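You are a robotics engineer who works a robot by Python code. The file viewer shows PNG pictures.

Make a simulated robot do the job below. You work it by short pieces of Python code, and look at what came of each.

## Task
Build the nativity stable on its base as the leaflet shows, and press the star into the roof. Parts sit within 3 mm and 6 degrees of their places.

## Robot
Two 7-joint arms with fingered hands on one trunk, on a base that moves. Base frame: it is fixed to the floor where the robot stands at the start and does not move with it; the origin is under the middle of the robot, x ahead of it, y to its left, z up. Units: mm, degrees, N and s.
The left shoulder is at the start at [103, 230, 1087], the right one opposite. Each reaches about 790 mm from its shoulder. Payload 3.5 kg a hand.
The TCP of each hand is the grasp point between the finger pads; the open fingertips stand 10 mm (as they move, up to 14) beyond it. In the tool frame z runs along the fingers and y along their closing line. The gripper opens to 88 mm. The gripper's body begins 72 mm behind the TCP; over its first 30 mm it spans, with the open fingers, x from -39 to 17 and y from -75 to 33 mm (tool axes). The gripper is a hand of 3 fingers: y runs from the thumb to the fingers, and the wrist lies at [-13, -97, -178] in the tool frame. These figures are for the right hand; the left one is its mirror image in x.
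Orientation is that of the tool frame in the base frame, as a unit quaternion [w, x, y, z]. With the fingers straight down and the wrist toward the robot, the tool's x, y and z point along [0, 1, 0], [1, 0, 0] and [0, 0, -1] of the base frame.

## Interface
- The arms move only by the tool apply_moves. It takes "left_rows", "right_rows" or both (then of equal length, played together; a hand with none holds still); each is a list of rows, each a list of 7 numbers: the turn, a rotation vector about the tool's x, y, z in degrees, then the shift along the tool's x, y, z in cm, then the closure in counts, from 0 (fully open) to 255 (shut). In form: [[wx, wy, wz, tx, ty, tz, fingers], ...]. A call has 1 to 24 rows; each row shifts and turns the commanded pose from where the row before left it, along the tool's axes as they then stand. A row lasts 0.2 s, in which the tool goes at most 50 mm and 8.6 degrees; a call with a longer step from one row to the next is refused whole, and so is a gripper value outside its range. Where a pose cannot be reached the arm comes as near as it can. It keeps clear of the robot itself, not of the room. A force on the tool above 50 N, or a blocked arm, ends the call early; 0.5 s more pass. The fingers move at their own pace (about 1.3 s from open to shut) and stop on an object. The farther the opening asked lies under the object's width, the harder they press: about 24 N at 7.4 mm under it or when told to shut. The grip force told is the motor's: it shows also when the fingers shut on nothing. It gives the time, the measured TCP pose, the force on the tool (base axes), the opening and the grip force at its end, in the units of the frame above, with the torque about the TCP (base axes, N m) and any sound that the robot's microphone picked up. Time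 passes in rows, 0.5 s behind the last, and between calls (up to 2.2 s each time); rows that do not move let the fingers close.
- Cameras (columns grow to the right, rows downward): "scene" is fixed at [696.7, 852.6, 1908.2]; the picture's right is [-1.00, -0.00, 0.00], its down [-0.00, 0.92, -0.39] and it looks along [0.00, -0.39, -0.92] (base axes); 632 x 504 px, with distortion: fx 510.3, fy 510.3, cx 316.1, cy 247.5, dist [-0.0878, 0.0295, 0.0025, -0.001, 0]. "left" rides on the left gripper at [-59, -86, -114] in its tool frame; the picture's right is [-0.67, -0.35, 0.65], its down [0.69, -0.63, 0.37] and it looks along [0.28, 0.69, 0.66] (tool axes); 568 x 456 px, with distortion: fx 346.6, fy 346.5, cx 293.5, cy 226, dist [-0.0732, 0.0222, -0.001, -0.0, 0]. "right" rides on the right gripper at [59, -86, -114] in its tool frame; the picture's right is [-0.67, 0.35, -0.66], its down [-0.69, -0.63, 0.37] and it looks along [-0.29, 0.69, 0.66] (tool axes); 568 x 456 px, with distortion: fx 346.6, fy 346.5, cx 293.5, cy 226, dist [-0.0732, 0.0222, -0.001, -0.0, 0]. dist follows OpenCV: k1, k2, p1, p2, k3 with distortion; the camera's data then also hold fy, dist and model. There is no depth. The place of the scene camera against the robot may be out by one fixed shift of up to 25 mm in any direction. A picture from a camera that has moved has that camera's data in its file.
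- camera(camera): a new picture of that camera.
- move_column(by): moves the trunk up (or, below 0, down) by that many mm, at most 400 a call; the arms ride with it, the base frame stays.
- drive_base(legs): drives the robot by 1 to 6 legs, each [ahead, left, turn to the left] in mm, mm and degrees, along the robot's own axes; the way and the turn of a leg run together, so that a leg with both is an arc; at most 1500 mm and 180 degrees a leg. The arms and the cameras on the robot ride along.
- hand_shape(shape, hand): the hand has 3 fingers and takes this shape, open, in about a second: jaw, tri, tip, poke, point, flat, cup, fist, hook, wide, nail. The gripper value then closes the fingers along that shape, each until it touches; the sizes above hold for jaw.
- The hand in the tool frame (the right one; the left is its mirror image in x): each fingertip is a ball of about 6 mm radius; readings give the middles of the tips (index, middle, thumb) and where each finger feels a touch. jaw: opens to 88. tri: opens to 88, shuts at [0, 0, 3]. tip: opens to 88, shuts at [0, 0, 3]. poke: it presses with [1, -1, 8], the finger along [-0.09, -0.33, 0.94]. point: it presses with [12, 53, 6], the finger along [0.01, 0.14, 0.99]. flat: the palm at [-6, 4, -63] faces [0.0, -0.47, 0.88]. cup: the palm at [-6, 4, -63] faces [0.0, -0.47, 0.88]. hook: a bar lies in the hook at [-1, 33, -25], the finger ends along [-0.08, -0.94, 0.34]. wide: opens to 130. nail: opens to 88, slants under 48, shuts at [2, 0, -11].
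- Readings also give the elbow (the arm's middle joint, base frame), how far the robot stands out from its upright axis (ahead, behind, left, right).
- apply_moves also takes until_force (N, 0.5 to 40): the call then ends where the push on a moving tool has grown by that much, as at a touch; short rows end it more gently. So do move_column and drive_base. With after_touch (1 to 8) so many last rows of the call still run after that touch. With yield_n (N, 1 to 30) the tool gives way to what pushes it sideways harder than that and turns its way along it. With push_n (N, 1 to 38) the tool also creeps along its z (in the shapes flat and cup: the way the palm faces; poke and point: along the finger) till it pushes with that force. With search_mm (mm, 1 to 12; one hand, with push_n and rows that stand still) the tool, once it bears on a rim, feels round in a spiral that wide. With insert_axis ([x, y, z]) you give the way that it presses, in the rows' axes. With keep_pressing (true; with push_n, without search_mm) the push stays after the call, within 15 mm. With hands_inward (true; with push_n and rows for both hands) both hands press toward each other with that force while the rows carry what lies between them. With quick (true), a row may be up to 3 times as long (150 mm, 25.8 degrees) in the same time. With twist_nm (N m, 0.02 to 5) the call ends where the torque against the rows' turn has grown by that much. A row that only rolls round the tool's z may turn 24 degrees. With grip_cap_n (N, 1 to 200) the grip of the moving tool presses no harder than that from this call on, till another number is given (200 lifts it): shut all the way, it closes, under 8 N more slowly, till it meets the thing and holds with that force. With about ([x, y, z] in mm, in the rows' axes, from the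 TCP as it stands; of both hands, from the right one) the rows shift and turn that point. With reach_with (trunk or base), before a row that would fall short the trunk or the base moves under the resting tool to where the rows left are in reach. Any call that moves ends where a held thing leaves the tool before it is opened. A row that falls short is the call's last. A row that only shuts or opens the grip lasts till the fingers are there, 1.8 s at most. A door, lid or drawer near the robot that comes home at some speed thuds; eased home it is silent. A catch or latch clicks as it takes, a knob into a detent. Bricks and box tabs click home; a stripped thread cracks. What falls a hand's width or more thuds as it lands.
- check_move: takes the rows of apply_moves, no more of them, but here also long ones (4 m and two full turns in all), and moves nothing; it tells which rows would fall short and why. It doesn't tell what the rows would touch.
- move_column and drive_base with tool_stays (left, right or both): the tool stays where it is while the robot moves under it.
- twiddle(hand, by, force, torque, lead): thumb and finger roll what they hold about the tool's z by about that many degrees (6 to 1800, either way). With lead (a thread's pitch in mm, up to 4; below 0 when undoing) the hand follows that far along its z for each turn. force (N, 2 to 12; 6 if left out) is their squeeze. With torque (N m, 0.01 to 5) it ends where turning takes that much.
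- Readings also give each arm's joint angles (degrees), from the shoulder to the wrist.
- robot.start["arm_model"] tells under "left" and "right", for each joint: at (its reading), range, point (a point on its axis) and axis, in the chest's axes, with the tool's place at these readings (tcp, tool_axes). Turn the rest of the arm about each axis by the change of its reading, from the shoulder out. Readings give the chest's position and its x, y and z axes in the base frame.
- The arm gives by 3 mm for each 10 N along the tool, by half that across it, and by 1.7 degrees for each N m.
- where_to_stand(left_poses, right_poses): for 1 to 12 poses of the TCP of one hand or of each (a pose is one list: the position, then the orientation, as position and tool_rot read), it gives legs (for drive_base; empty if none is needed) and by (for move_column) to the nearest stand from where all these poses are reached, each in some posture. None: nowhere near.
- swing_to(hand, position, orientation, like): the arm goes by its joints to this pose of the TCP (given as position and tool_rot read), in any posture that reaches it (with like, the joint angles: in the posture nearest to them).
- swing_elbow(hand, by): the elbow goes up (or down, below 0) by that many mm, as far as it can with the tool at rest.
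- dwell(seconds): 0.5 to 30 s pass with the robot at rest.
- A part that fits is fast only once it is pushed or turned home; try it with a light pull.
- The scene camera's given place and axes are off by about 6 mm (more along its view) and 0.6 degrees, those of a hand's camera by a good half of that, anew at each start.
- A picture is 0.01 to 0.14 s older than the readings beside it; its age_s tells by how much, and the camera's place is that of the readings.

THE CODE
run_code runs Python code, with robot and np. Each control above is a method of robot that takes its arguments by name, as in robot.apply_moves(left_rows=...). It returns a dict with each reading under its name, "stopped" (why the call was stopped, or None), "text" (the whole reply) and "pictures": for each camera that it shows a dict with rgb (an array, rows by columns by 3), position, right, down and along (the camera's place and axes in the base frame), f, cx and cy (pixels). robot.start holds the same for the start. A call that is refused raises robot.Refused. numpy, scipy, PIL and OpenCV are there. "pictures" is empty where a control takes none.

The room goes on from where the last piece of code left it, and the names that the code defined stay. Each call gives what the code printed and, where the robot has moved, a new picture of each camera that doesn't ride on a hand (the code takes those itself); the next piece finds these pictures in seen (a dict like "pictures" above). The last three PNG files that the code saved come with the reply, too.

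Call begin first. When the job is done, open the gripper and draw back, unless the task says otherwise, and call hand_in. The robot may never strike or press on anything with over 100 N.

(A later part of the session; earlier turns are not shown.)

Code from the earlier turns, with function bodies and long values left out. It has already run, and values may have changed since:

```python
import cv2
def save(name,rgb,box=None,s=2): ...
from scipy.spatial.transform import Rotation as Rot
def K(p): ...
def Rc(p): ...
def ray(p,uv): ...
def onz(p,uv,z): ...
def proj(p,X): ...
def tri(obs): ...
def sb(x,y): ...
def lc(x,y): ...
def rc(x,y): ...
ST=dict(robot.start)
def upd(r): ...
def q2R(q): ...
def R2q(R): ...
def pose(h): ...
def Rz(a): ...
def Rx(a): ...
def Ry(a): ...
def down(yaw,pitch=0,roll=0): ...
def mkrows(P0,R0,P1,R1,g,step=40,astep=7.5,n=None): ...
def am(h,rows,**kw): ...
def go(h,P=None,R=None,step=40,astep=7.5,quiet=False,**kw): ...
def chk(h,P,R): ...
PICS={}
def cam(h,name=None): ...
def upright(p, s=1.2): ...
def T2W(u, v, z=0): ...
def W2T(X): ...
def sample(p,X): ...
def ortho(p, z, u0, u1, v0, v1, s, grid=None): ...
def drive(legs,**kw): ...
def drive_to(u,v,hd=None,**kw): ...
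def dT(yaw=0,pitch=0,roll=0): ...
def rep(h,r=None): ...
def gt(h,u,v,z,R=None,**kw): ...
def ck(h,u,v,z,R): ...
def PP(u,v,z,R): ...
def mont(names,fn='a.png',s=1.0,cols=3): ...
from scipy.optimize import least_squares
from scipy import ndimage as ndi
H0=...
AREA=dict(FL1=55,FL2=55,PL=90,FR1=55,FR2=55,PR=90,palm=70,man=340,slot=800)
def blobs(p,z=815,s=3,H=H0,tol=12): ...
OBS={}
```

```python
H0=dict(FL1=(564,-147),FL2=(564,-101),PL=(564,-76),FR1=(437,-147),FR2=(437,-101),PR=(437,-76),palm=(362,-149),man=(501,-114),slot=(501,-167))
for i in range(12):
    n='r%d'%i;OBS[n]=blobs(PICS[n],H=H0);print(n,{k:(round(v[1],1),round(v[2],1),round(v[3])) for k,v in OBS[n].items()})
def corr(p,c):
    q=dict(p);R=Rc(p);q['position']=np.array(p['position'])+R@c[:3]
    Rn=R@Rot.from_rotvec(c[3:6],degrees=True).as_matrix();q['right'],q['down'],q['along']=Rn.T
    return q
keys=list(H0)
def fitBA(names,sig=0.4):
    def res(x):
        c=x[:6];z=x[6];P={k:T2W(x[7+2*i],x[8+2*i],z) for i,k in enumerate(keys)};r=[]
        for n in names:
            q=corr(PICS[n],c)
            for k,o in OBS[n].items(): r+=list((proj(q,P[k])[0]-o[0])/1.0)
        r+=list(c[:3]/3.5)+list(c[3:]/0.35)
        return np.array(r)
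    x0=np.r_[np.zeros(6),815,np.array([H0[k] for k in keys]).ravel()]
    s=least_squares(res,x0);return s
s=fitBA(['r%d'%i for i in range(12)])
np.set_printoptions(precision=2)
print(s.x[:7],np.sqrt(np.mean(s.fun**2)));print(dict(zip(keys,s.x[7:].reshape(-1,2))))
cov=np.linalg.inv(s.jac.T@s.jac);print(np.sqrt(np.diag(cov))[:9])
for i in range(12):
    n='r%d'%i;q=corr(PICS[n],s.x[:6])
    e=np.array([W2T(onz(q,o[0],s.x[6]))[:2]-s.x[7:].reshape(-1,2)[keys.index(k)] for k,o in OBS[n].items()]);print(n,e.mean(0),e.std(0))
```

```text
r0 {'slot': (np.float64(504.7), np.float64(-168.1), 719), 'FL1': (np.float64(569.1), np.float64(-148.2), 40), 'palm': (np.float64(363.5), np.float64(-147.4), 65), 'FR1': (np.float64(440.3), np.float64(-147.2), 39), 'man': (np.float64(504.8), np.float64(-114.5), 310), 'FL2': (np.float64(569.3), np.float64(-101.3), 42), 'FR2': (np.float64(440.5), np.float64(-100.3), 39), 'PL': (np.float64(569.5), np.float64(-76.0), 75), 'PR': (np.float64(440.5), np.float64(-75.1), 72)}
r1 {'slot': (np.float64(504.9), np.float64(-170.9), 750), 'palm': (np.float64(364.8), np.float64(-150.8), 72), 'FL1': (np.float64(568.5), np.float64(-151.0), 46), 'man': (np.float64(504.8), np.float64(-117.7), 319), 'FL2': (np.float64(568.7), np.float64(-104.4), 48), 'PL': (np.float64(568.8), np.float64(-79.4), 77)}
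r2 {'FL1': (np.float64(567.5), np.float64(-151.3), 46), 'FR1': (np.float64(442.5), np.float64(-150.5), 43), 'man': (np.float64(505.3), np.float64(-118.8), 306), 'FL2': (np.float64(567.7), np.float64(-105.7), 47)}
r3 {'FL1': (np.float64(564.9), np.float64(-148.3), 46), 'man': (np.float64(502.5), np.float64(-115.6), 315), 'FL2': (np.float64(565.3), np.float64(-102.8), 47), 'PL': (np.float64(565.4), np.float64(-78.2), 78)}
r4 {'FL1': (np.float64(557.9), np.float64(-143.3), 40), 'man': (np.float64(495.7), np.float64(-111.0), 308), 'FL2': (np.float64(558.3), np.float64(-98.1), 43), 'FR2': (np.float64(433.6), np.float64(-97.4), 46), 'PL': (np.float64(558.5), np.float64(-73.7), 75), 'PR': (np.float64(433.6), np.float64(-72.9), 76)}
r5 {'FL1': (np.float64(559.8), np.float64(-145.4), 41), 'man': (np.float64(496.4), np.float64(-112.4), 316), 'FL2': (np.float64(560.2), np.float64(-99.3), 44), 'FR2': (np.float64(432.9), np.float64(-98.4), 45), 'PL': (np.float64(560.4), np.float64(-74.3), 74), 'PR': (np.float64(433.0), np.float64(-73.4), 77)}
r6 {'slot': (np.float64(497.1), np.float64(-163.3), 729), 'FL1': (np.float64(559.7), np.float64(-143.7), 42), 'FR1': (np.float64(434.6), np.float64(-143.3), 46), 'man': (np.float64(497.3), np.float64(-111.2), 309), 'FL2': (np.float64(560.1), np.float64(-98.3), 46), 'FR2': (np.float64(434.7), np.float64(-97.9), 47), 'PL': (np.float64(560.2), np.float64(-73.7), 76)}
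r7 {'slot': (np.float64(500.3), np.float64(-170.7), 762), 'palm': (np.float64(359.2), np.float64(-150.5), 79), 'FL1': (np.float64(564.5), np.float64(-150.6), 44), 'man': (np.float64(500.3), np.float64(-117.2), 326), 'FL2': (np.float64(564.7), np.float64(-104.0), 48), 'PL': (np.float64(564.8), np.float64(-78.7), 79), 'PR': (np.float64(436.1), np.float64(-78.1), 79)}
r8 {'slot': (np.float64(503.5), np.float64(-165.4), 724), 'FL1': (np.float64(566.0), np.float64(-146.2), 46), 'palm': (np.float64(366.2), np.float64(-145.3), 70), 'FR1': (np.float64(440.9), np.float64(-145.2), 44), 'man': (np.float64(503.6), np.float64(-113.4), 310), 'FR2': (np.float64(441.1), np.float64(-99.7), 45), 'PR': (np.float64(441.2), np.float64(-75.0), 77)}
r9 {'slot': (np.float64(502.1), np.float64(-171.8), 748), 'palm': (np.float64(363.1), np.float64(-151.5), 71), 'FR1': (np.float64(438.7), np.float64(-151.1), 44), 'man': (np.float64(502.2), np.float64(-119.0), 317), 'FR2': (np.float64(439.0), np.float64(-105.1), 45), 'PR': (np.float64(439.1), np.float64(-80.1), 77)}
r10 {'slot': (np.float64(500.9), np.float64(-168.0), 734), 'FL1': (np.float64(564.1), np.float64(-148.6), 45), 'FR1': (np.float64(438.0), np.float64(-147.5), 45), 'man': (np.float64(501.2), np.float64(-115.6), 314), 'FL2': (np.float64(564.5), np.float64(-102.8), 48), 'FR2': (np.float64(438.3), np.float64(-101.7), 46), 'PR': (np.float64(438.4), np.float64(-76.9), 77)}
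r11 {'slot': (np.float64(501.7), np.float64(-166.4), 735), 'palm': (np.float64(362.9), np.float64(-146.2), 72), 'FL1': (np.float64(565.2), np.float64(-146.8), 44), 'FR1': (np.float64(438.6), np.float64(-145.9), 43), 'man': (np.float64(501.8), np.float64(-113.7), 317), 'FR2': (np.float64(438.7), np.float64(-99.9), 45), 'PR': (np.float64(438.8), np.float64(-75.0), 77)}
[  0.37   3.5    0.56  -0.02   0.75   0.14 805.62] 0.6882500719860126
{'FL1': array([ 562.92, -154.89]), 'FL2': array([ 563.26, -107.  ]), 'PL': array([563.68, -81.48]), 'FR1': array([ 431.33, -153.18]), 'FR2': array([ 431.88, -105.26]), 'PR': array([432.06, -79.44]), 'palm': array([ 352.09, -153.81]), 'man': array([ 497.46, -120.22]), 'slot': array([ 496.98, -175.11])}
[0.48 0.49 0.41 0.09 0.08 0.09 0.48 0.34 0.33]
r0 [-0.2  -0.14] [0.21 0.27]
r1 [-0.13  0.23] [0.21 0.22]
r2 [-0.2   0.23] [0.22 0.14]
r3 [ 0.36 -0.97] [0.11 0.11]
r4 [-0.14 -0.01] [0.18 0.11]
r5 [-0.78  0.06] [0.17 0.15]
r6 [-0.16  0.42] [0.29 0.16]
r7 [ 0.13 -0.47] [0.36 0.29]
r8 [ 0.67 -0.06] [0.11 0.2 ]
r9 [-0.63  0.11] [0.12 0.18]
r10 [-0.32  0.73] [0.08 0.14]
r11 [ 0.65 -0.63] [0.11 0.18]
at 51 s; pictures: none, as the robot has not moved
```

```python
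CAL={'right':s.x[:6].copy(),'left':np.zeros(6)}
ZB=s.x[6]
HW={k:T2W(*s.x[7+2*i:9+2*i],ZB) for i,k in enumerate(keys)}
d=sum(HW[a]-HW[b] for a,b in[('FL1','FR1'),('FL2','FR2'),('PL','PR')]); TA=np.degrees(np.arctan2(d[1],d[0])); Y0=TA-90; print(TA)
HT={k:W2T(v) for k,v in HW.items()}; print(HT)
RAW={}
def cam(h,name=None):
    p=robot.camera(camera=h)['pictures'][h]
    if h!='scene':
        p['tcp'],p['R']=pose(h); p['hand']=h
        if name: RAW[name]=p
        p=corr(p,CAL[h])
    if name: PICS[name]=p
    return p
for i in range(12):
    n='r%d'%i; RAW[n]=PICS[n]; PICS[n]=corr(RAW[n],CAL['right'])
AM=robot.start['arm_model']
def fk(h,q,pts=False):
    m=AM[h];R=np.eye(3);t=np.zeros(3);J=[]
    for i in range(7):
        a=np.array(m['axis'][i]);a=a/np.linalg.norm(a);p0=np.array(m['point'][i])
        J.append(R@p0+t)
        Ri=Rot.from_rotvec(a*np.radians(q[i]-m['at'][i])).as_matrix()
        t=t+R@(p0-Ri@p0);R=R@Ri
    P=R@np.array(m['tcp'])+t;Rt=R@np.array(m['tool_axes']).T
    return (P,Rt,J) if pts else (P,Rt)
def chest(): return np.array(ST['chest position']),np.array(ST['chest axes']).T
def chest_at(u,v,cz):
    zs=[1000,1065.5,1118.1,1192.4,1260,1330];xs=[75,45,25,3,-10,-15];ps=[19,14.3,10.24,5.53,2,0]
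    R=Rz(Y0)@Ry(np.interp(cz,zs,ps));return T2W(u,v,cz)+Rz(Y0)@np.array([np.interp(cz,zs,xs),0,0]),R
def ik(h,P,R,q0,ch=None,w=0.02):
    c,Rch=chest() if ch is None else ch
    Pl=Rch.T@(P-c);Rl=Rch.T@R;rg=np.array(AM[h]['range']);mid=rg.mean(1);half=np.ptp(rg,axis=1)/2
    def f(q):
        p,r=fk(h,q);return np.r_[p-Pl,Rot.from_matrix(r.T@Rl).as_rotvec(degrees=True)*3,((q-mid)/half)**5*w*50]
    s=least_squares(f,np.clip(q0,rg[:,0]+.1,rg[:,1]-.1),bounds=(rg[:,0],rg[:,1]),max_nfev=60)
    return s.x,np.linalg.norm(s.fun[:6]),np.min(np.minimum(s.x-rg[:,0],rg[:,1]-s.x))
c,Rch=chest();p_,r_=fk('right',ST['right_joint angles']);print(c+Rch@p_-pose('right')[0])
tests=dict(wallp=(195,-240,900,0),wallup=(195,-240,1000,0),wall=(497,-168,900,0),manp=(95,-65,825,90),man=(497,-113,825,90),fenp=(250,-75,835,90),fenL=(564,-124,835,90),postp=(190,-140,880,0),postL=(564,-75,880,0),gabp=(175,-185,845,0),gab=(497,-75,920,0),starp=(95,-145,840,0),star=(497,-122,1000,0),roof=(497,-122,950,90))
rng=np.random.default_rng(0)
for st in[(435,290,1118),(500,300,1190),(500,340,1190)]:
    ch=chest_at(*st);print(st)
    for k,(u,v,z,yw) in tests.items():
        o=[]
        for q0 in([125,35,-90,120,-130,100,-100],[60,30,-30,100,0,100,0],[100,50,-60,100,40,-100,60]):
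            q,e,mg=ik('right',T2W(u,v,z),dT(yw),np.array(q0,float),ch); o.append('%s e%.0f m%.0f'%(np.round(q).astype(int),e,mg))
        print(' ',k,' | '.join(o))
```

```text
13.902158309170673
{'FL1': array([ 565.02, -147.04,  805.62]), 'FL2': array([564.7 , -99.15, 805.62]), 'PL': array([564.76, -73.62, 805.62]), 'FR1': array([ 433.42, -147.16,  805.62]), 'FR2': array([433.3 , -99.24, 805.62]), 'PR': array([433.13, -73.41, 805.62]), 'palm': array([ 354.2 , -148.89,  805.62]), 'man': array([ 499.09, -113.28,  805.62]), 'slot': array([ 499.37, -168.17,  805.62])}
[-1.56  3.36  1.71]
(435, 290, 1118)
  wallp [ 102   76 -104  118 -143   60 -114] e0 m21 | [ 69  74 -61 117  74 -80  90] e0 m27 | [ 67  73 -59 117  74 -81  89] e0 m27
  wallup [ 116   81 -102  118 -127   67 -129] e0 m26 | [ 74  75 -49 117  92 -94  88] e0 m27 | [ 84  79 -62 117  92 -86  88] e0 m27
  wall [ 128   21 -113  106 -130   70  -78] e0 m34 | [  57    0  -41  104   64 -151  119] e0 m13 | [  93   24  -77  106   85 -115  138] e0 m34
  manp [ 107   87 -147  102 -164  -55 -119] e38 m0 | [ 22  94 -35 113 -73  64  81] e0 m31 | [ 20  93 -33 112 141 -65 -64] e0 m23
  man [ 123   23 -130  103 -126   -6 -126] e0 m17 | [  62   27  -56  103 -135   78  144] e0 m28 | [ 68  31 -64 104  90 -69   8] e0 m40
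  fenp [ 121   67 -147  124 -164  -15 -120] e7 m0 | [  42   74  -45  125 -102   65  121] e0 m19 | [ 49  78 -54 125 114 -58 -26] e0 m19
  fenL [ 128   11 -132   91 -128  -13 -108] e0 m15 | [  69   17  -59   91 -134   76  146] e0 m26 | [ 76  21 -68  92  91 -66   9] e0 m44
  postp [  83   87  -90  139 -160   73 -111] e0 m4 | [  33   68  -27  137   72 -102   94] e0 m7 | [ 40  75 -38 138  70 -94  98] e0 m6
  postL [ 133    4 -108  105 -127   77  -67] e0 m27 | [  41  -20  -49  103   42 -156  117] e0 m3 | [ 111    9  -92  105   94 -107  159] e0 m13
  gabp [  79   82  -90  127 -159   65 -112] e0 m5 | [ 42  72 -42 126  63 -84  89] e0 m18 | [ 52  77 -56 126  62 -77  93] e0 m18
  gab [ 136   19 -107  121 -130   79  -66] e0 m23 | [  31  -23  -42  119   37 -164  103] e4 m0 | [ 128   21 -102  121   95  -89  159] e0 m13
  starp [  47   96  -61  130 -155   54 -121] e0 m9 | [ 18  86 -25 128  61 -66  77] e0 m16 | [ 31  93 -42 129  57 -59  83] e0 m15
  star [ 135   30  -99  114 -124   84  -88] e0 m30 | [  48  -23  -29  116   44 -164  100] e29 m0 | [131  30 -95 114 105 -90 141] e0 m30
  roof [ 144   27 -135  106 -136  -22  -94] e0 m12 | [  75   30  -48  106 -128   90  146] e0 m26 | [ 82  36 -58 107 107 -77  16] e0 m37
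(500, 300, 1190)
  wallp [  82   74  -99  103 -144   46 -118] e0 m20 | [  30   44  -11   98 -164   89  172] e22 m0 | [ 58  72 -67 103  64 -60  75] e0 m41
  wallup [  99   81 -104  108 -128   51 -130] e0 m36 | [  39   51  -11  103 -164  105  172] e16 m0 | [ 66  79 -61 108  81 -70  73] e0 m36
  wall [ 113   24 -120  105 -144   65  -72] e0 m20 | [ 28 -12 -24 104 119 117 167] e0 m5 | [  65   27  -67  106   64 -112  120] e0 m38
  manp [  93   78 -145   89 -164  -52 -125] e0 m0 | [ 33  85 -58  89 -67  67  60] e0 m55 | [ 26  82 -47  89 145 -72 -78] e0 m19
  man [ 105   26 -133   95 -133  -11 -129] e0 m14 | [  54   35  -64   95 -121   62  133] e0 m39 | [ 55  35 -65  95  93 -61 -13] e0 m49
  fenp [ 103   63 -147  107 -155  -27 -131] e0 m0 | [ 49  77 -71 108 -80  49  98] e0 m36 | [ 34  72 -51 107 120 -61 -48] e0 m37
  fenL [ 109   15 -134   86 -132  -14 -118] e0 m13 | [  60   24  -65   86 -123   63  137] e0 m35 | [ 63  26 -69  86  93 -59  -9] e0 m49
  postp [  45   83  -64  124 -162   61 -123] e0 m2 | [   9   44   -1  118 -164   90  172] e27 m0 | [ 44  83 -63 124  51 -61  90] e0 m20
  postL [ 122    4 -121  108 -139   68  -54] e0 m25 | [ 122    4 -121  108 -139   68  -54] e0 m25 | [  56   11  -69  109   64 -135  137] e0 m29
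  gabp [  52   77  -73  110 -158   52 -122] e0 m6 | [  15   42   -6  104 -164   82  172] e21 m0 | [ 48  76 -68 110  50 -53  83] e0 m34
  gab [ 125   18 -123  123 -146   70  -53] e0 m18 | [ 19 -10 -38 122 102 138 157] e0 m13 | [  75   30  -80  124   79 -125  150] e0 m20
  starp [  36   88  -62  110 -152   38 -127] e0 m12 | [   4   44    4  108 -164   79  169] e0 m0 | [ 42  89 -70 110  45 -36  77] e0 m34
  star [ 126   32 -113  120 -135   72  -77] e0 m24 | [ 35 -17 -24 117  86 157 133] e0 m6 | [  99   37  -87  120   88 -103  141] e0 m24
  roof [ 126   31 -138  104 -137  -21 -109] e0 m9 | [  64   39  -55  104 -118   77  137] e0 m35 | [ 69  42 -62 104 106 -69  -2] e0 m40
(500, 340, 1190)
  wallp [  87   68 -104   93 -135   40 -122] e0 m29 | [  37   42  -14   88 -164   86  172] e17 m0 | [ 61  66 -66  92  68 -59  68] e0 m52
  wallup [ 100   75 -106   97 -121   48 -135] e0 m37 | [  46   49  -15   93 -164  101  172] e12 m0 | [ 69  72 -61  97  82 -70  67] e0 m47
  wall [ 110   25 -119   97 -140   61  -80] e0 m24 | [ 34 -14 -18  95 124 111 168] e0 m4 | [  67   27  -67   97   63 -103  112] e0 m47
  manp [  91   72 -142   79 -160  -57 -121] e0 m4 | [ 41  79 -63  80 -69  72  58] e0 m64 | [ 29  74 -42  80 142 -81 -73] e0 m22
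  man [ 105   23 -137   85 -138  -21 -116] e0 m10 | [  62   34  -71   85 -107   56  128] e0 m44 | [ 57  32 -62  85  99 -64 -21] e0 m55
  fenp [ 102   59 -146   98 -154  -33 -125] e0 m1 | [ 52  72 -71  99 -79  55  93] e0 m45 | [ 43  69 -57  98 125 -63 -52] e0 m39
  fenL [ 108   12 -137   75 -138  -24 -104] e0 m10 | [  68   23  -72   75 -108   57  130] e0 m42 | [ 63  22 -65  75  98 -63 -19] e0 m45
  postp [  61   80  -80  115 -156   55 -120] e0 m8 | [  16   44   -5  109 -164   89  172] e25 m0 | [ 51  79 -67 115  55 -59  85] e0 m29
  postL [ 118    8 -121  102 -139   66  -62] e0 m25 | [ 19 -23 -33 101 110 112 172] e3 m0 | [  59   13  -67  102   61 -124  128] e0 m36
  gabp [  65   73  -87  100 -152   45 -119] e0 m12 | [  22   41   -9   96 -164   80  172] e18 m0 | [ 52  71 -68 100  55 -52  75] e0 m44
  gab [ 120   22 -122  117 -145   68  -62] e0 m19 | [ 24 -10 -32 115 109 132 161] e0 m11 | [  72   30  -75  117   74 -120  137] e0 m27
  starp [  49   84  -74  102 -145   36 -129] e0 m19 | [  11   44    1  100 -164   79  168] e0 m0 | [ 46  83 -70 102  54 -37  67] e0 m42
  star [ 122   33 -112  112 -133   69  -85] e0 m31 | [ 42 -11 -22 110 101 151 145] e0 m12 | [  89   36  -76  112   86 -109  130] e0 m32
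  roof [ 124   29 -139   93 -141  -29  -99] e0 m8 | [  71   39  -62   94 -108   70  132] e0 m40 | [ 67  38 -57  94 110 -75  -8] e0 m50
at 51 s; pictures: none, as the robot has not moved
```

```python
gt('right',430,-130,1020,dT(0))
r=drive_to(500,340,Y0,tool_stays='left')
r=upd(robot.move_column(by=72)); print(r['stopped'],r['chest position'],r['chest axes'],r['trunk travel left (down, up)'],r['stands out'])
print(W2T([*ST['robot x, y, heading'][:2],0])); rep('left');rep('right'); print(ST['left_joint angles'])
def swing(h,u,v,z,R,q0):
    q,e,m=ik(h,T2W(u,v,z),R,np.array(q0,float)); print('ik',q,e,m)
    r=upd(robot.swing_to(hand=h,position=[*map(float,T2W(u,v,z))],orientation=R2q(R),like=[*map(float,q)]))
    rep(h); print(ST[h+'_joint angles'],'elbow',W2T(ST[h+'_elbow'])); return r
q,e,m=ik('right',T2W(350,-100,1120),dT(0),np.array([60,60,-66,92,68,-70,68.]));print(q,e,m)
```

```text
> right joints allow a turn about the tool's z of: [310.0, -60.0]
right T [ 428.16 -128.54 1020.8 ] yaw 0.3 z [   -8.    -1. -1000.] F [-0.48 -0.29  0.1 ] Tq [-0.02, -0.01, 0.0] open 87.8 grip 0.0 | stop: None
drive None [661.6, 1018.9, -76.1] [511.0, 259.0, 532.0, 363.0]
None [660.2, 1018.9, 1192.3] [[0.241, -0.9658, -0.0954], [0.9702, 0.2422, -0.0009], [0.024, -0.0923, 0.9954]] [-269.0, 186.0] [511.0, 259.0, 502.0, 353.0]
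[503.73 340.34   0.  ]
left T [ 816.08 -110.82 1119.9 ] yaw 16.1 z [  80. -242. -967.] F [0.14 0.99 0.6 ] Tq [-0.01, -0.01, 0.01] open 87.8 grip 0.2 | stop: None
right T [ 489.69  -84.74 1091.4 ] yaw -0.6 z [   -8.     1. -1000.] F [-1.33  0.43  0.9 ] Tq [0.01, 0.01, 0.01] open 87.8 grip 0.1 | stop: None
[39.0, 43.7, 5.2, 135.0, 133.5, 163.6, 145.3]
[100.77  71.82 -73.89 128.61 102.2  -96.9  111.86] 0.007324647891465402 15.388758128965321
at 55 s; pictures: scene
```

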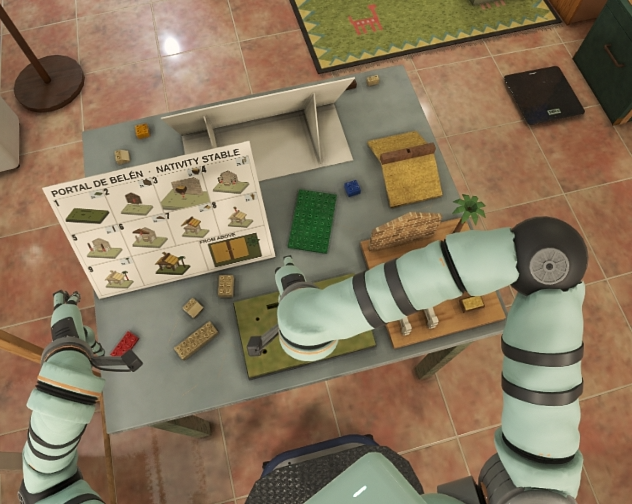

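```python
try:
    r=swing('right',350,-80,1110,dT(0),[100,72,-74,128,102,-97,112]); print(r['text'][:300])
except robot.Refused as e: print('refused',e)
```

```text
ik [102.77  73.25 -77.11 133.46 101.03 -95.69 115.62] 0.005709705474969087 10.53665872696908
right T [ 349.58  -79.73 1109.8 ] yaw -0.1 z [    2.     2. -1000.] F [ 0.19  0.36 -0.1 ] Tq [0.01, -0.04, 0.01] open 87.8 grip 0.1 | stop: None
[104.2, 73.8, -78.3, 134.2, 101.4, -95.1, 116.0] elbow [  58.87   89.68 1313.7 ]
clock: 59.4
left_position: [1072.9, 654.8, 1121.0]
left_tool_rot: [0.124, 0.958, 0.257, 0.037]
left_ft_force: [-0.1, 0.4, 1.0]
left_ft_torque: [-0.03, 0.01, -0.01]
left_opening: 87.8
left_grip_force: 0.1
left_shape: jaw
left_fingertips: [[-5.0, 49.1, 2.6], [9.8, 49.8, 2.7], [0.2, -49.8, 0.9]]
left_j
at 59 s; pictures: scene
```

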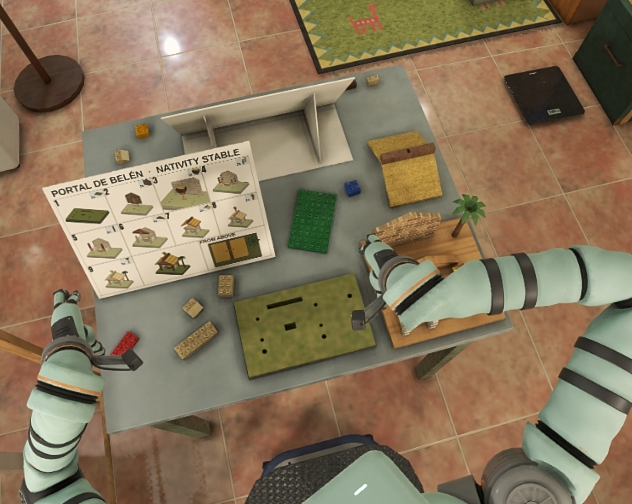

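```python
_am=am
def am(h,rows,**kw):
    r=upd(robot.apply_moves(**{h+'_rows':rows},**kw))
    for ln in r['text'].split('\n'):
        k=ln.split(':')[0]
        if not(k.startswith('left_') or k.startswith('right_') or 'joints allow' in k or k in('clock','trunk travel left (down, up)','robot x, y, heading','stands out','chest position','chest axes')) or 'touch' in k: print('  >',ln)
    return r
gt('right',430,-110,940,dT(0)); cam('right','s0')
gt('right',440,-100,900,dT(-15,-10)); cam('right','s1')
gt('right',480,-140,900,dT(50)); cam('right','s2')
gt('right',470,-140,930,dT(90)); cam('right','s3')
gt('right',470,-140,1030,dT(60)); 
gt('right',200,-200,1020,dT(45)); cam('right','b0')
gt('right',120,-130,1020,dT(0)); cam('right','b1')
print(ST['right_joint angles'],W2T(ST['right_elbow']))
mont(['s0','s1','s2','s3','b0','b1'])
```

```text
right T [ 430.45 -112.62  938.3 ] yaw -0.1 z [   -4.     2. -1000.] F [-0.19 -0.78  0.6 ] Tq [-0.02, 0.02, -0.01] open 87.8 grip 0.1 | stop: None
right T [438.47 -98.12 900.4 ] yaw -14.7 z [  46.  163. -986.] F [-0.75 -0.12  0.3 ] Tq [-0.04, 0.01, 0.0] open 87.8 grip 0.0 | stop: None
right T [ 481.03 -140.08  900.3 ] yaw 49.7 z [    1.    -2. -1000.] F [ 0.15 -0.24 -0.1 ] Tq [-0.01, 0.02, 0.01] open 87.8 grip 0.1 | stop: None
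right T [ 470.41 -139.3   931.2 ] yaw 90.6 z [    2.     7. -1000.] F [ 0.68 -0.17 -0.4 ] Tq [0.02, 0.03, 0.01] open 87.8 grip 0.1 | stop: None
right T [ 469.03 -140.3  1030.7 ] yaw 59.4 z [   -4.     0. -1000.] F [-0.17 -0.27  0.8 ] Tq [-0.04, -0.01, -0.01] open 87.8 grip 0.1 | stop: None
right T [ 200.85 -200.33 1019.9 ] yaw 45.3 z [    1.    -2. -1000.] F [ 0.48  1.12 -0.1 ] Tq [0.01, -0.04, 0.0] open 87.8 grip 0.0 | stop: None
right T [ 120.75 -130.23 1018.9 ] yaw -0.1 z [    1.    -6. -1000.] F [ 0.02 -0.32  0.6 ] Tq [-0.01, -0.02, 0.01] open 87.8 grip 0.0 | stop: None
[84.8, 100.8, -90.4, 118.5, 81.9, -49.9, 63.7] [ -18.4   213.27 1284.4 ]
at 72 s; pictures: scene, a.png
```

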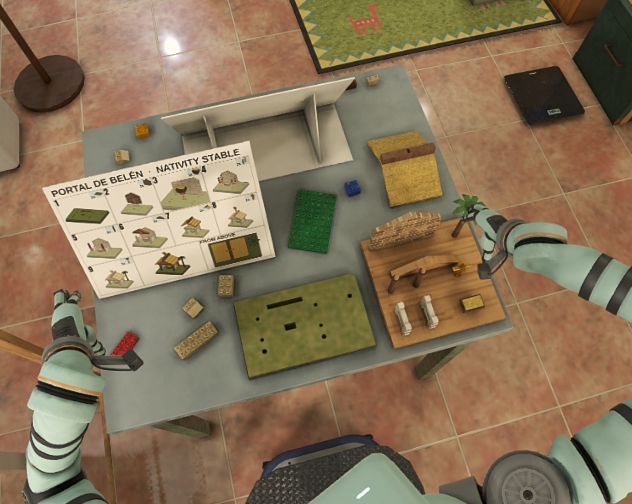

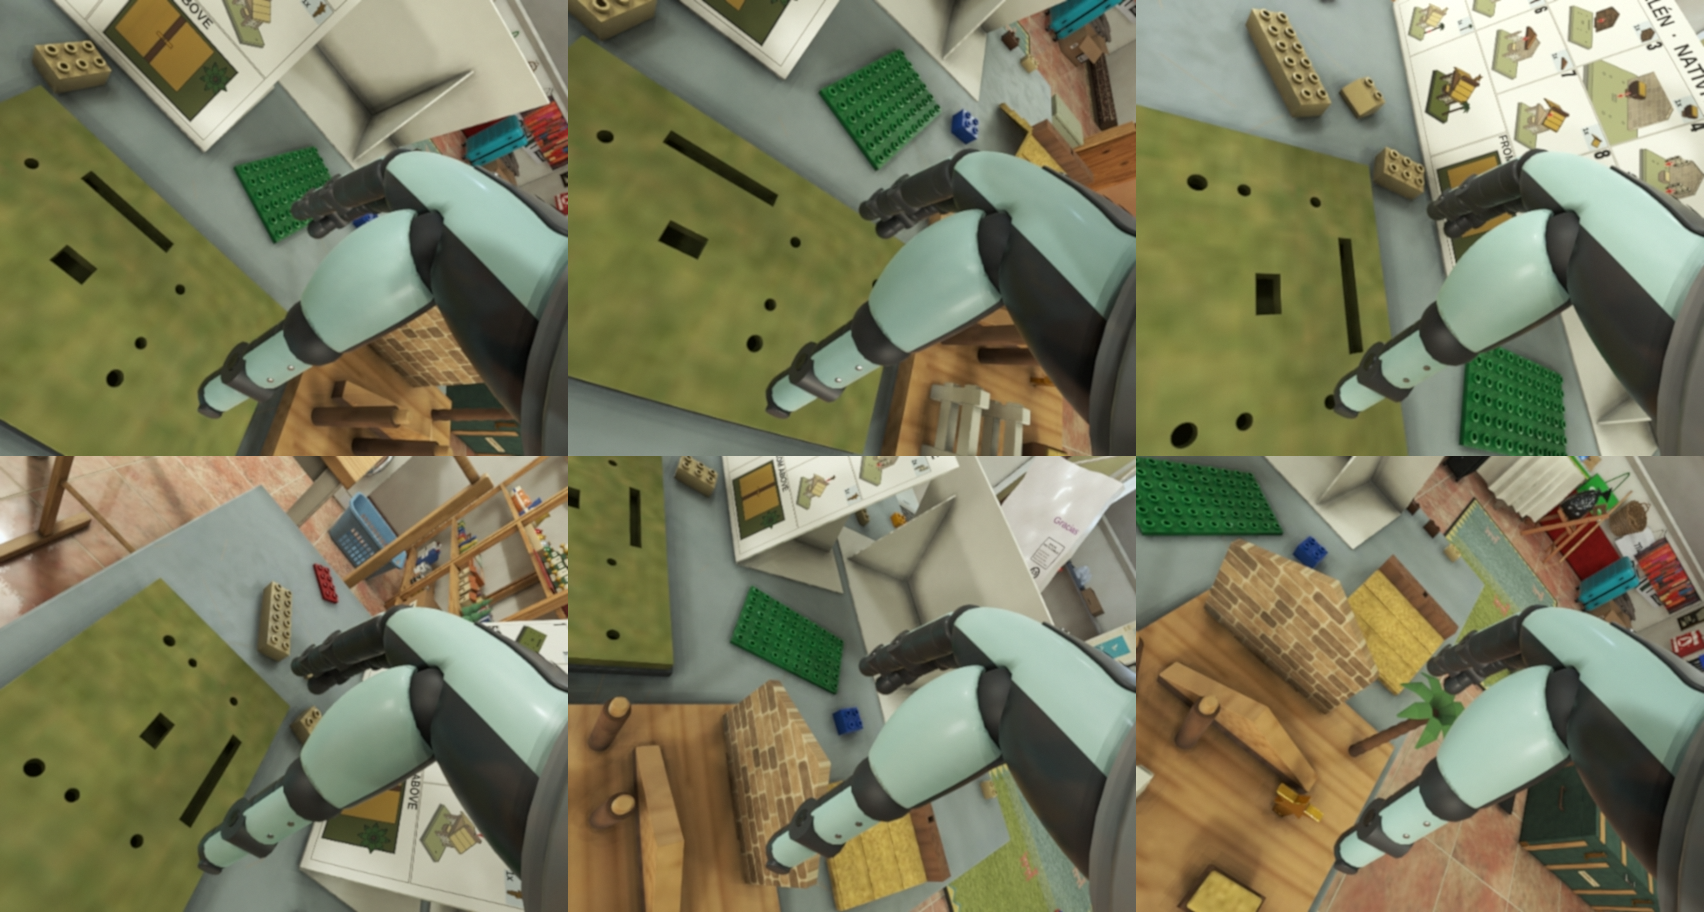

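```python
H1={k:v[:2] for k,v in HT.items()}
for n in['s0','s1','s2','s3']:
    o=blobs(PICS[n],z=ZB,H=H1); OBS[n]=o
    e=np.array([np.array(v[1:3])-H1[k] for k,v in o.items()]); print(n,list(o),e.mean(0),e.std(0))
gt('right',170,-60,960,dT(0)); cam('right','b2')
gt('right',170,-40,900,dT(0,10)); cam('right','b3')
gt('right',80,-40,900,dT(0,10)); cam('right','b4')
gt('right',80,-80,920,dT(50)); cam('right','b5')
gt('right',100,-120,990,dT(85)); cam('right','b6')
gt('right',130,-200,1010,dT(85)); cam('right','b7')
print(ST['right_joint angles'],W2T(ST['right_elbow']))
mont(['b2','b3','b4','b5','b6','b7'])
```

```text
s0 ['slot', 'FR1', 'FL1', 'man', 'FR2', 'PR'] [-0.58 -0.22] [0.14 0.15]
s1 ['slot', 'FR1', 'FL1', 'man', 'FR2', 'PR'] [-0.29  0.89] [0.29 0.28]
s2 ['slot', 'FL1', 'man', 'FL2', 'FR2', 'PL', 'PR'] [-0.6   0.34] [0.17 0.1 ]
s3 ['slot', 'FR1', 'FL1', 'man', 'FR2', 'FL2', 'PR', 'PL'] [-0.59  0.41] [0.11 0.29]
right T [170.37 -57.93 960.9 ] yaw -0.0 z [    4.     3. -1000.] F [-0.56  0.24  0.7 ] Tq [-0.02, 0.03, 0.01] open 87.8 grip 0.1 | stop: None
right T [169.1  -41.03 898.4 ] yaw -0.1 z [   1. -171. -985.] F [ 0.51  0.39 -0.8 ] Tq [0.05, -0.01, 0.0] open 87.8 grip 0.0 | stop: None
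right T [ 80.62 -41.79 900.9 ] yaw 0.1 z [  -1. -176. -984.] F [ 0.44 -0.31  0.5 ] Tq [-0.01, -0.04, 0.0] open 87.8 grip 0.0 | stop: None
right T [ 79.13 -79.44 921.4 ] yaw 50.1 z [   -2.    -1. -1000.] F [-0.15  0.24 -0.7 ] Tq [0.0, 0.0, -0.01] open 87.8 grip 0.0 | stop: None
right T [  99.21 -119.85  989.3 ] yaw 85.0 z [   -2.     3. -1000.] F [0.1  0.39 0.7 ] Tq [-0.02, -0.04, -0.01] open 87.8 grip 0.0 | stop: None
right T [ 130.39 -198.24 1010.9 ] yaw 85.0 z [   -1.     2. -1000.] F [ 0.61 -0.05  0.5 ] Tq [-0.01, 0.0, 0.0] open 87.8 grip 0.0 | stop: None
[60.7, 64.2, -37.5, 60.5, 146.9, -110.7, -41.7] [  40.37   89.83 1156.  ]
at 81 s; pictures: scene, a.png
```

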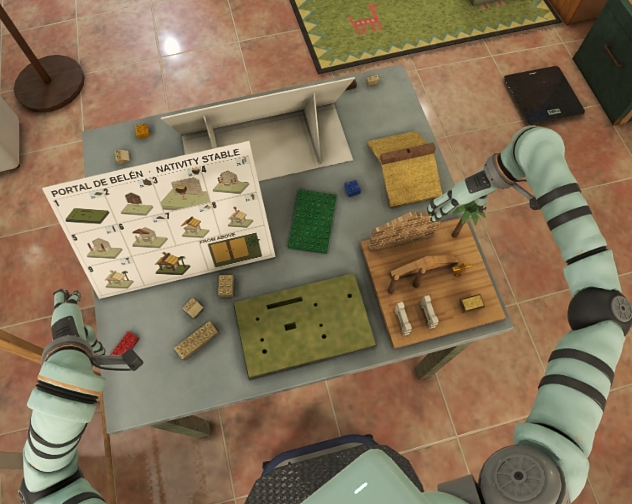

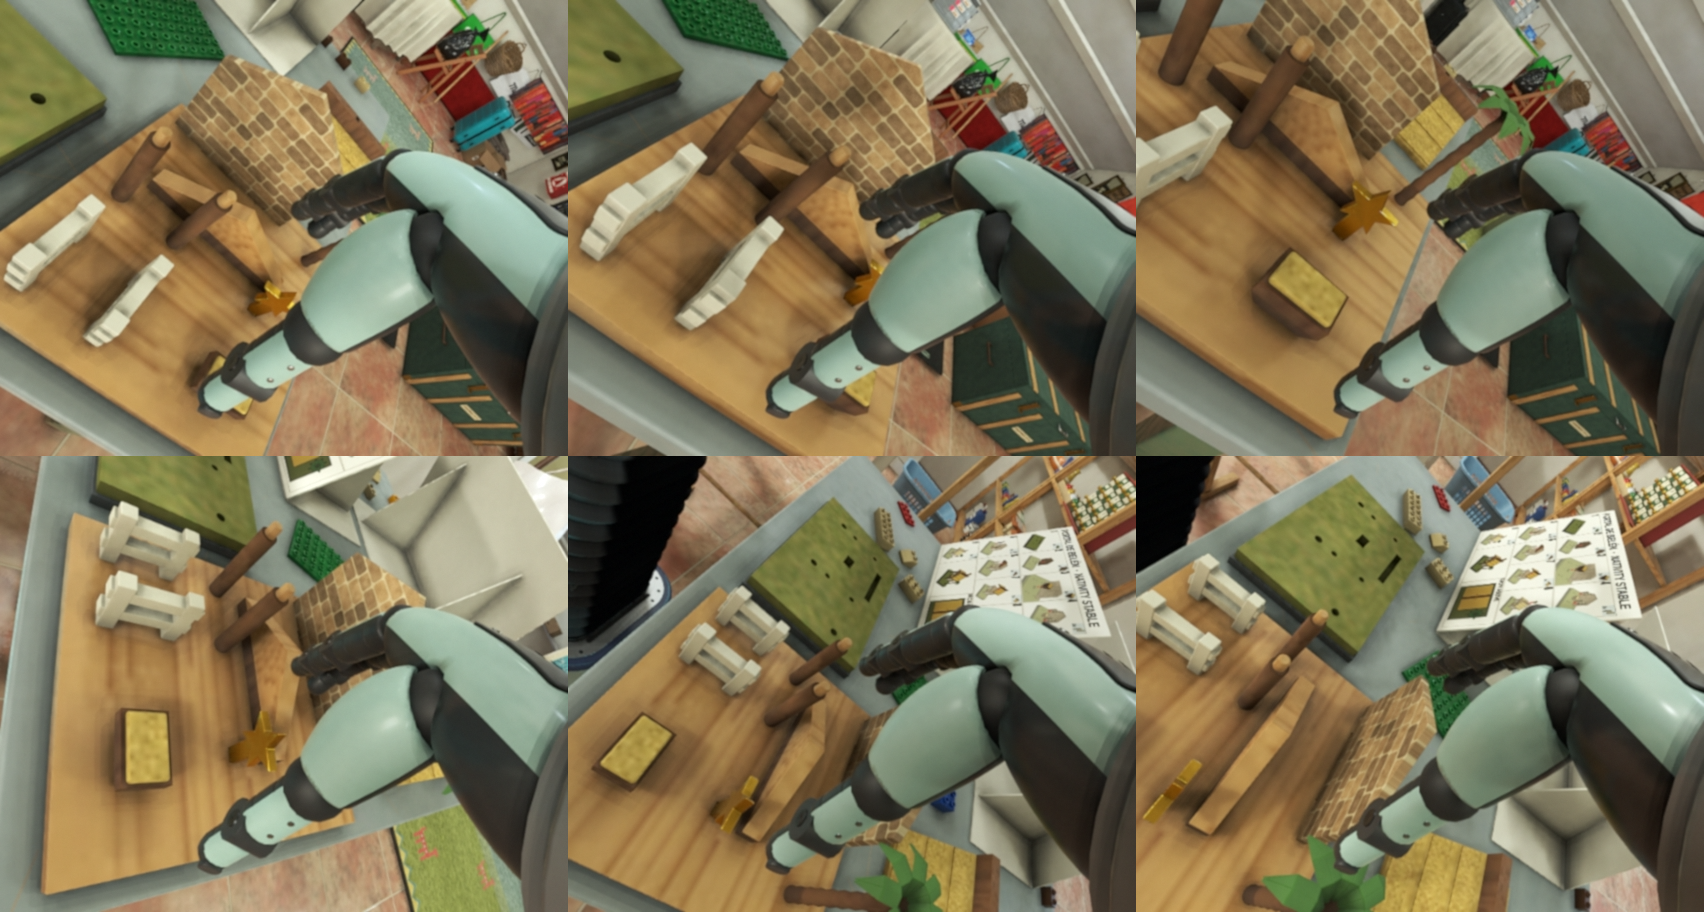

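```python
O0=np.array([254.2,567.4,0])
def TW(X): return X@Rz(TA).T+O0
def gridmark(im,xs,ys,s,grid,col=(0,255,255)):
    # xs: (start, sign), ys likewise
    h,w=im.shape[:2]
    xv=[a for a in np.arange(-2000,2000,grid) if 0<=(a-xs[0])*xs[1]*s<w]; yv=[a for a in np.arange(-2000,2000,grid) if 0<=(a-ys[0])*ys[1]*s<h]
    for a in xv:
        x=int(round((a-xs[0])*xs[1]*s));cv2.putText(im,'%d'%a,(x-12,12),0,.38,col,1)
        for b in yv: 
            y=int(round((b-ys[0])*ys[1]*s)); im[max(y-1,0):y+2,x]=col; im[min(y,h-1),max(x-1,0):x+2]=col
    for b in yv: cv2.putText(im,'%d'%b,(2,int(round((b-ys[0])*ys[1]*s))+4),0,.38,col,1)
    return im
def elev(p,v,u0,u1,z0,z1,s,grid=None):
    U,Z=np.meshgrid(np.arange(u1,u0,-1/s),np.arange(z1,z0,-1/s))
    im=sample(p,TW(np.stack([U,np.full_like(U,v),Z],-1))).copy()
    return gridmark(im,(u1,-1),(z1,-1),s,grid) if grid else im
def side(p,u,v0,v1,z0,z1,s,grid=None):   # seen from the right (-u side): picture right = -v
    V,Z=np.meshgrid(np.arange(v1,v0,-1/s),np.arange(z1,z0,-1/s))
    im=sample(p,TW(np.stack([np.full_like(V,u),V,Z],-1))).copy()
    return gridmark(im,(v1,-1),(z1,-1),s,grid) if grid else im
def ortho(p,z,u0,u1,v0,v1,s,grid=None):
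    U,V=np.meshgrid(np.arange(u1,u0,-1/s),np.arange(v0,v1,1/s))
    im=sample(p,TW(np.stack([U,V,np.full_like(U,z)],-1))).copy()
    return gridmark(im,(u1,-1),(v0,1),s,grid) if grid else im
def ncc(a,b):
    a=a.astype(float).mean(-1);b=b.astype(float).mean(-1)
    a=a-cv2.GaussianBlur(a,(0,0),8);b=b-cv2.GaussianBlur(b,(0,0),8)
    return (a*b).sum()/np.sqrt((a*a).sum()*(b*b).sum())
for pr in[('b1','b3'),('b1','b2'),('b0','b3'),('b2','b3')]:
  for ur in[(215,255),(170,210)]:
    vs=np.arange(-270,-210,0.5);c=[ncc(*[elev(PICS[n],v,*ur,845,875,2) for n in pr]) for v in vs];print(pr,ur,vs[np.argmax(c)],np.max(c))
```

```text
('b1', 'b3') (215, 255) -245.5 0.6171103497352302
('b1', 'b3') (170, 210) -245.0 0.5153128620062557
('b1', 'b2') (215, 255) -243.5 0.5818267996019367
('b1', 'b2') (170, 210) -243.5 0.4594150619201765
('b0', 'b3') (215, 255) -244.5 0.8966073987318499
('b0', 'b3') (170, 210) -244.5 0.9098189144451999
('b2', 'b3') (215, 255) -248.5 0.9631783975154812
('b2', 'b3') (170, 210) -249.0 0.9640247473134421
at 81 s; pictures: none, as the robot has not moved
```

```python
mont([elev(PICS[n],-244.5,80,300,790,950,3.5,20) for n in['b1','b3','b2','b0']],'a.png',cols=2)
for pr in[('b1','b3'),('b5','b2'),('b6','b2'),('b4','b6')]:
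    zs=np.arange(790,830,0.5);c=[ncc(*[ortho(PICS[n],z,125,165,-110,-30,2) for n in pr]) for z in zs];print(pr,zs[np.argmax(c)],np.max(c))
mont([ortho(PICS[n],806,10,320,-290,10,2.4,20) for n in['b1','b2','b5','b7']],'b.png',cols=2)
```

```text
('b1', 'b3') 796.5 0.0506327656789672
('b5', 'b2') 815.5 0.4365061052127414
('b6', 'b2') 800.0 0.19071367673750267
('b4', 'b6') 824.0 0.17730486246539856
at 81 s; pictures: a.png, b.png
```

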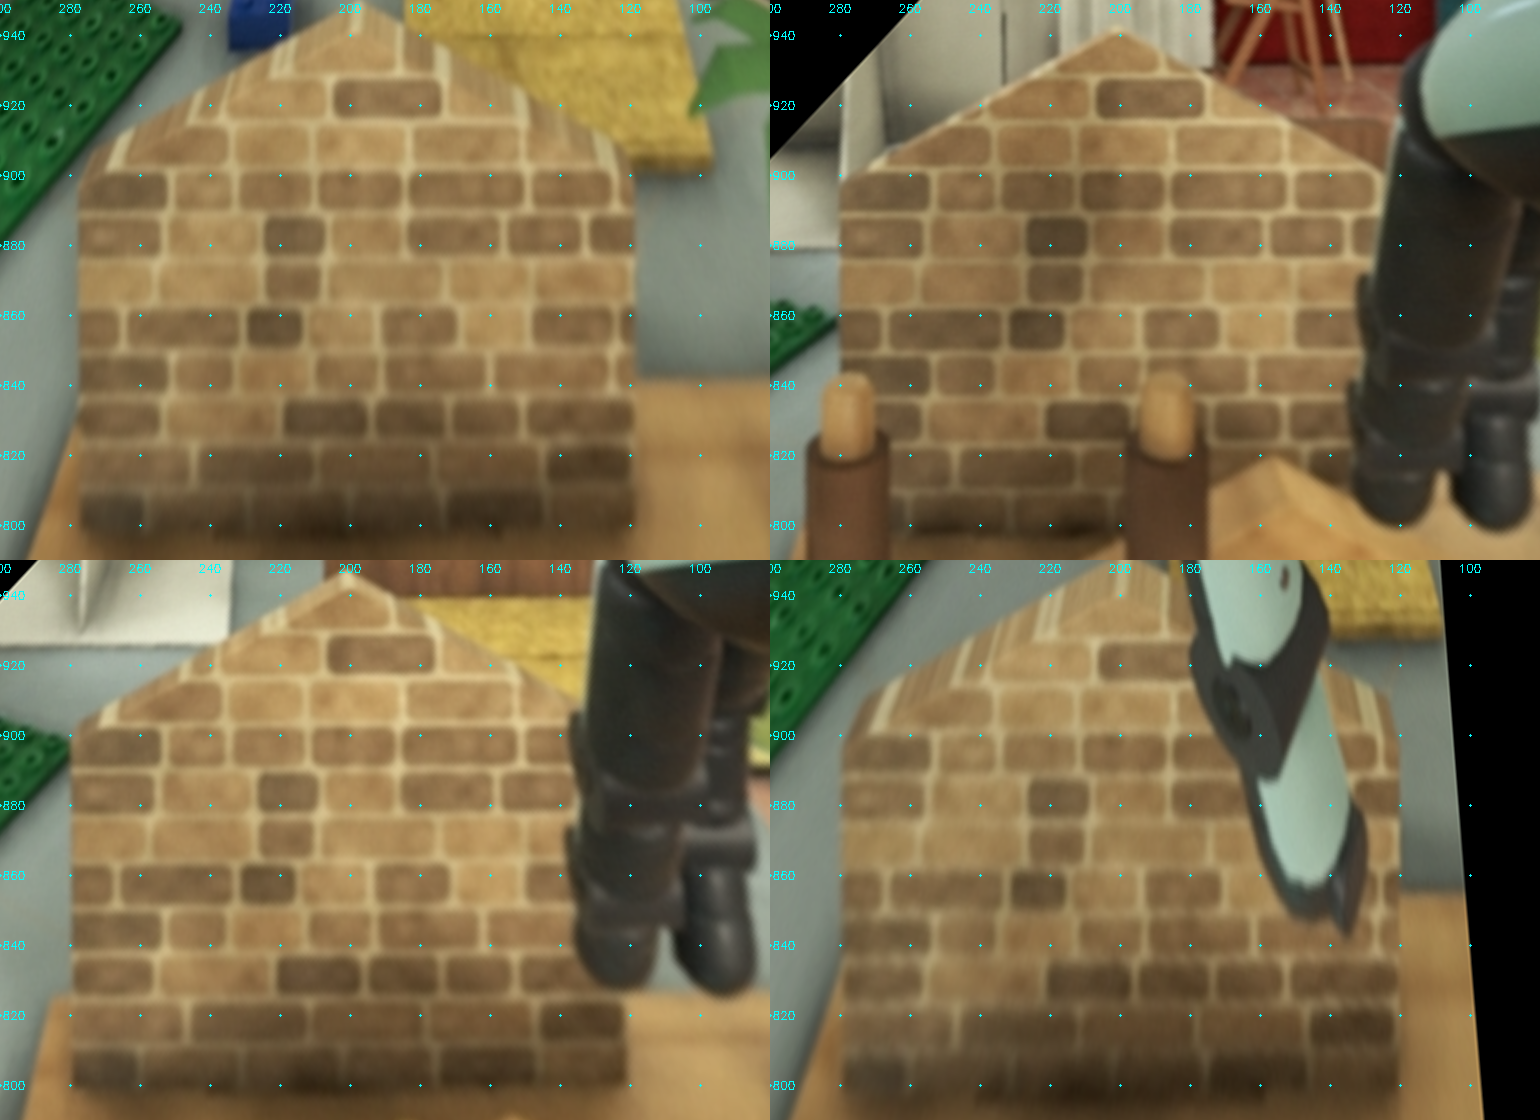

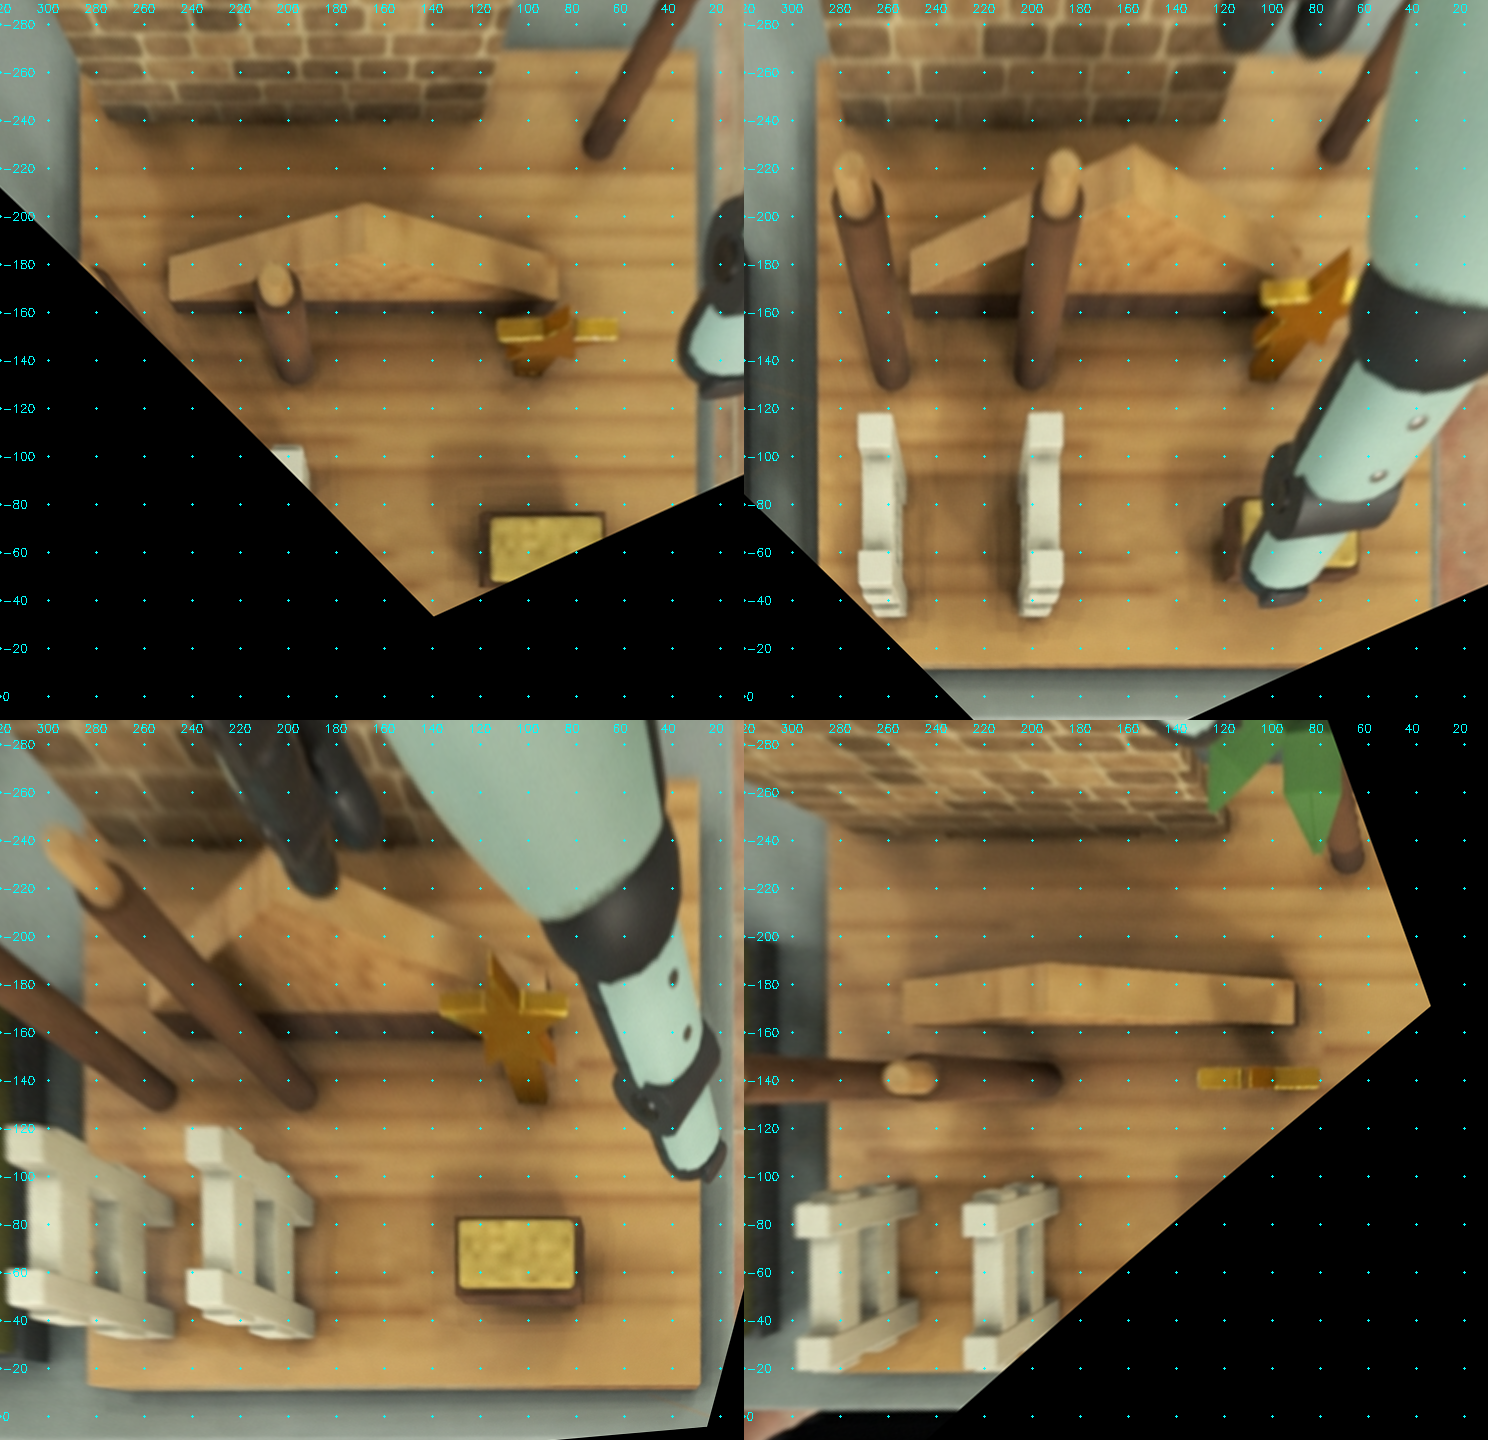

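```python
mont([ortho(PICS[n],798,10,320,-290,10,2.4,20) for n in['b1','b2','b5','b7']],'a.png',cols=2)
mont([elev(PICS[n],-142,50,290,790,910,3.2,20) for n in['b2','b3','b4','b5']],'b.png',cols=2)
mont([side(PICS[n],191,-110,-20,790,860,6,10) for n in['b5','b6','b7']]+[ortho(PICS[n],842,160,250,-105,-35,6,10) for n in['b2','b5','b7']],'c.png',cols=3)
```

```text
at 81 s; pictures: a.png, b.png, c.png
```

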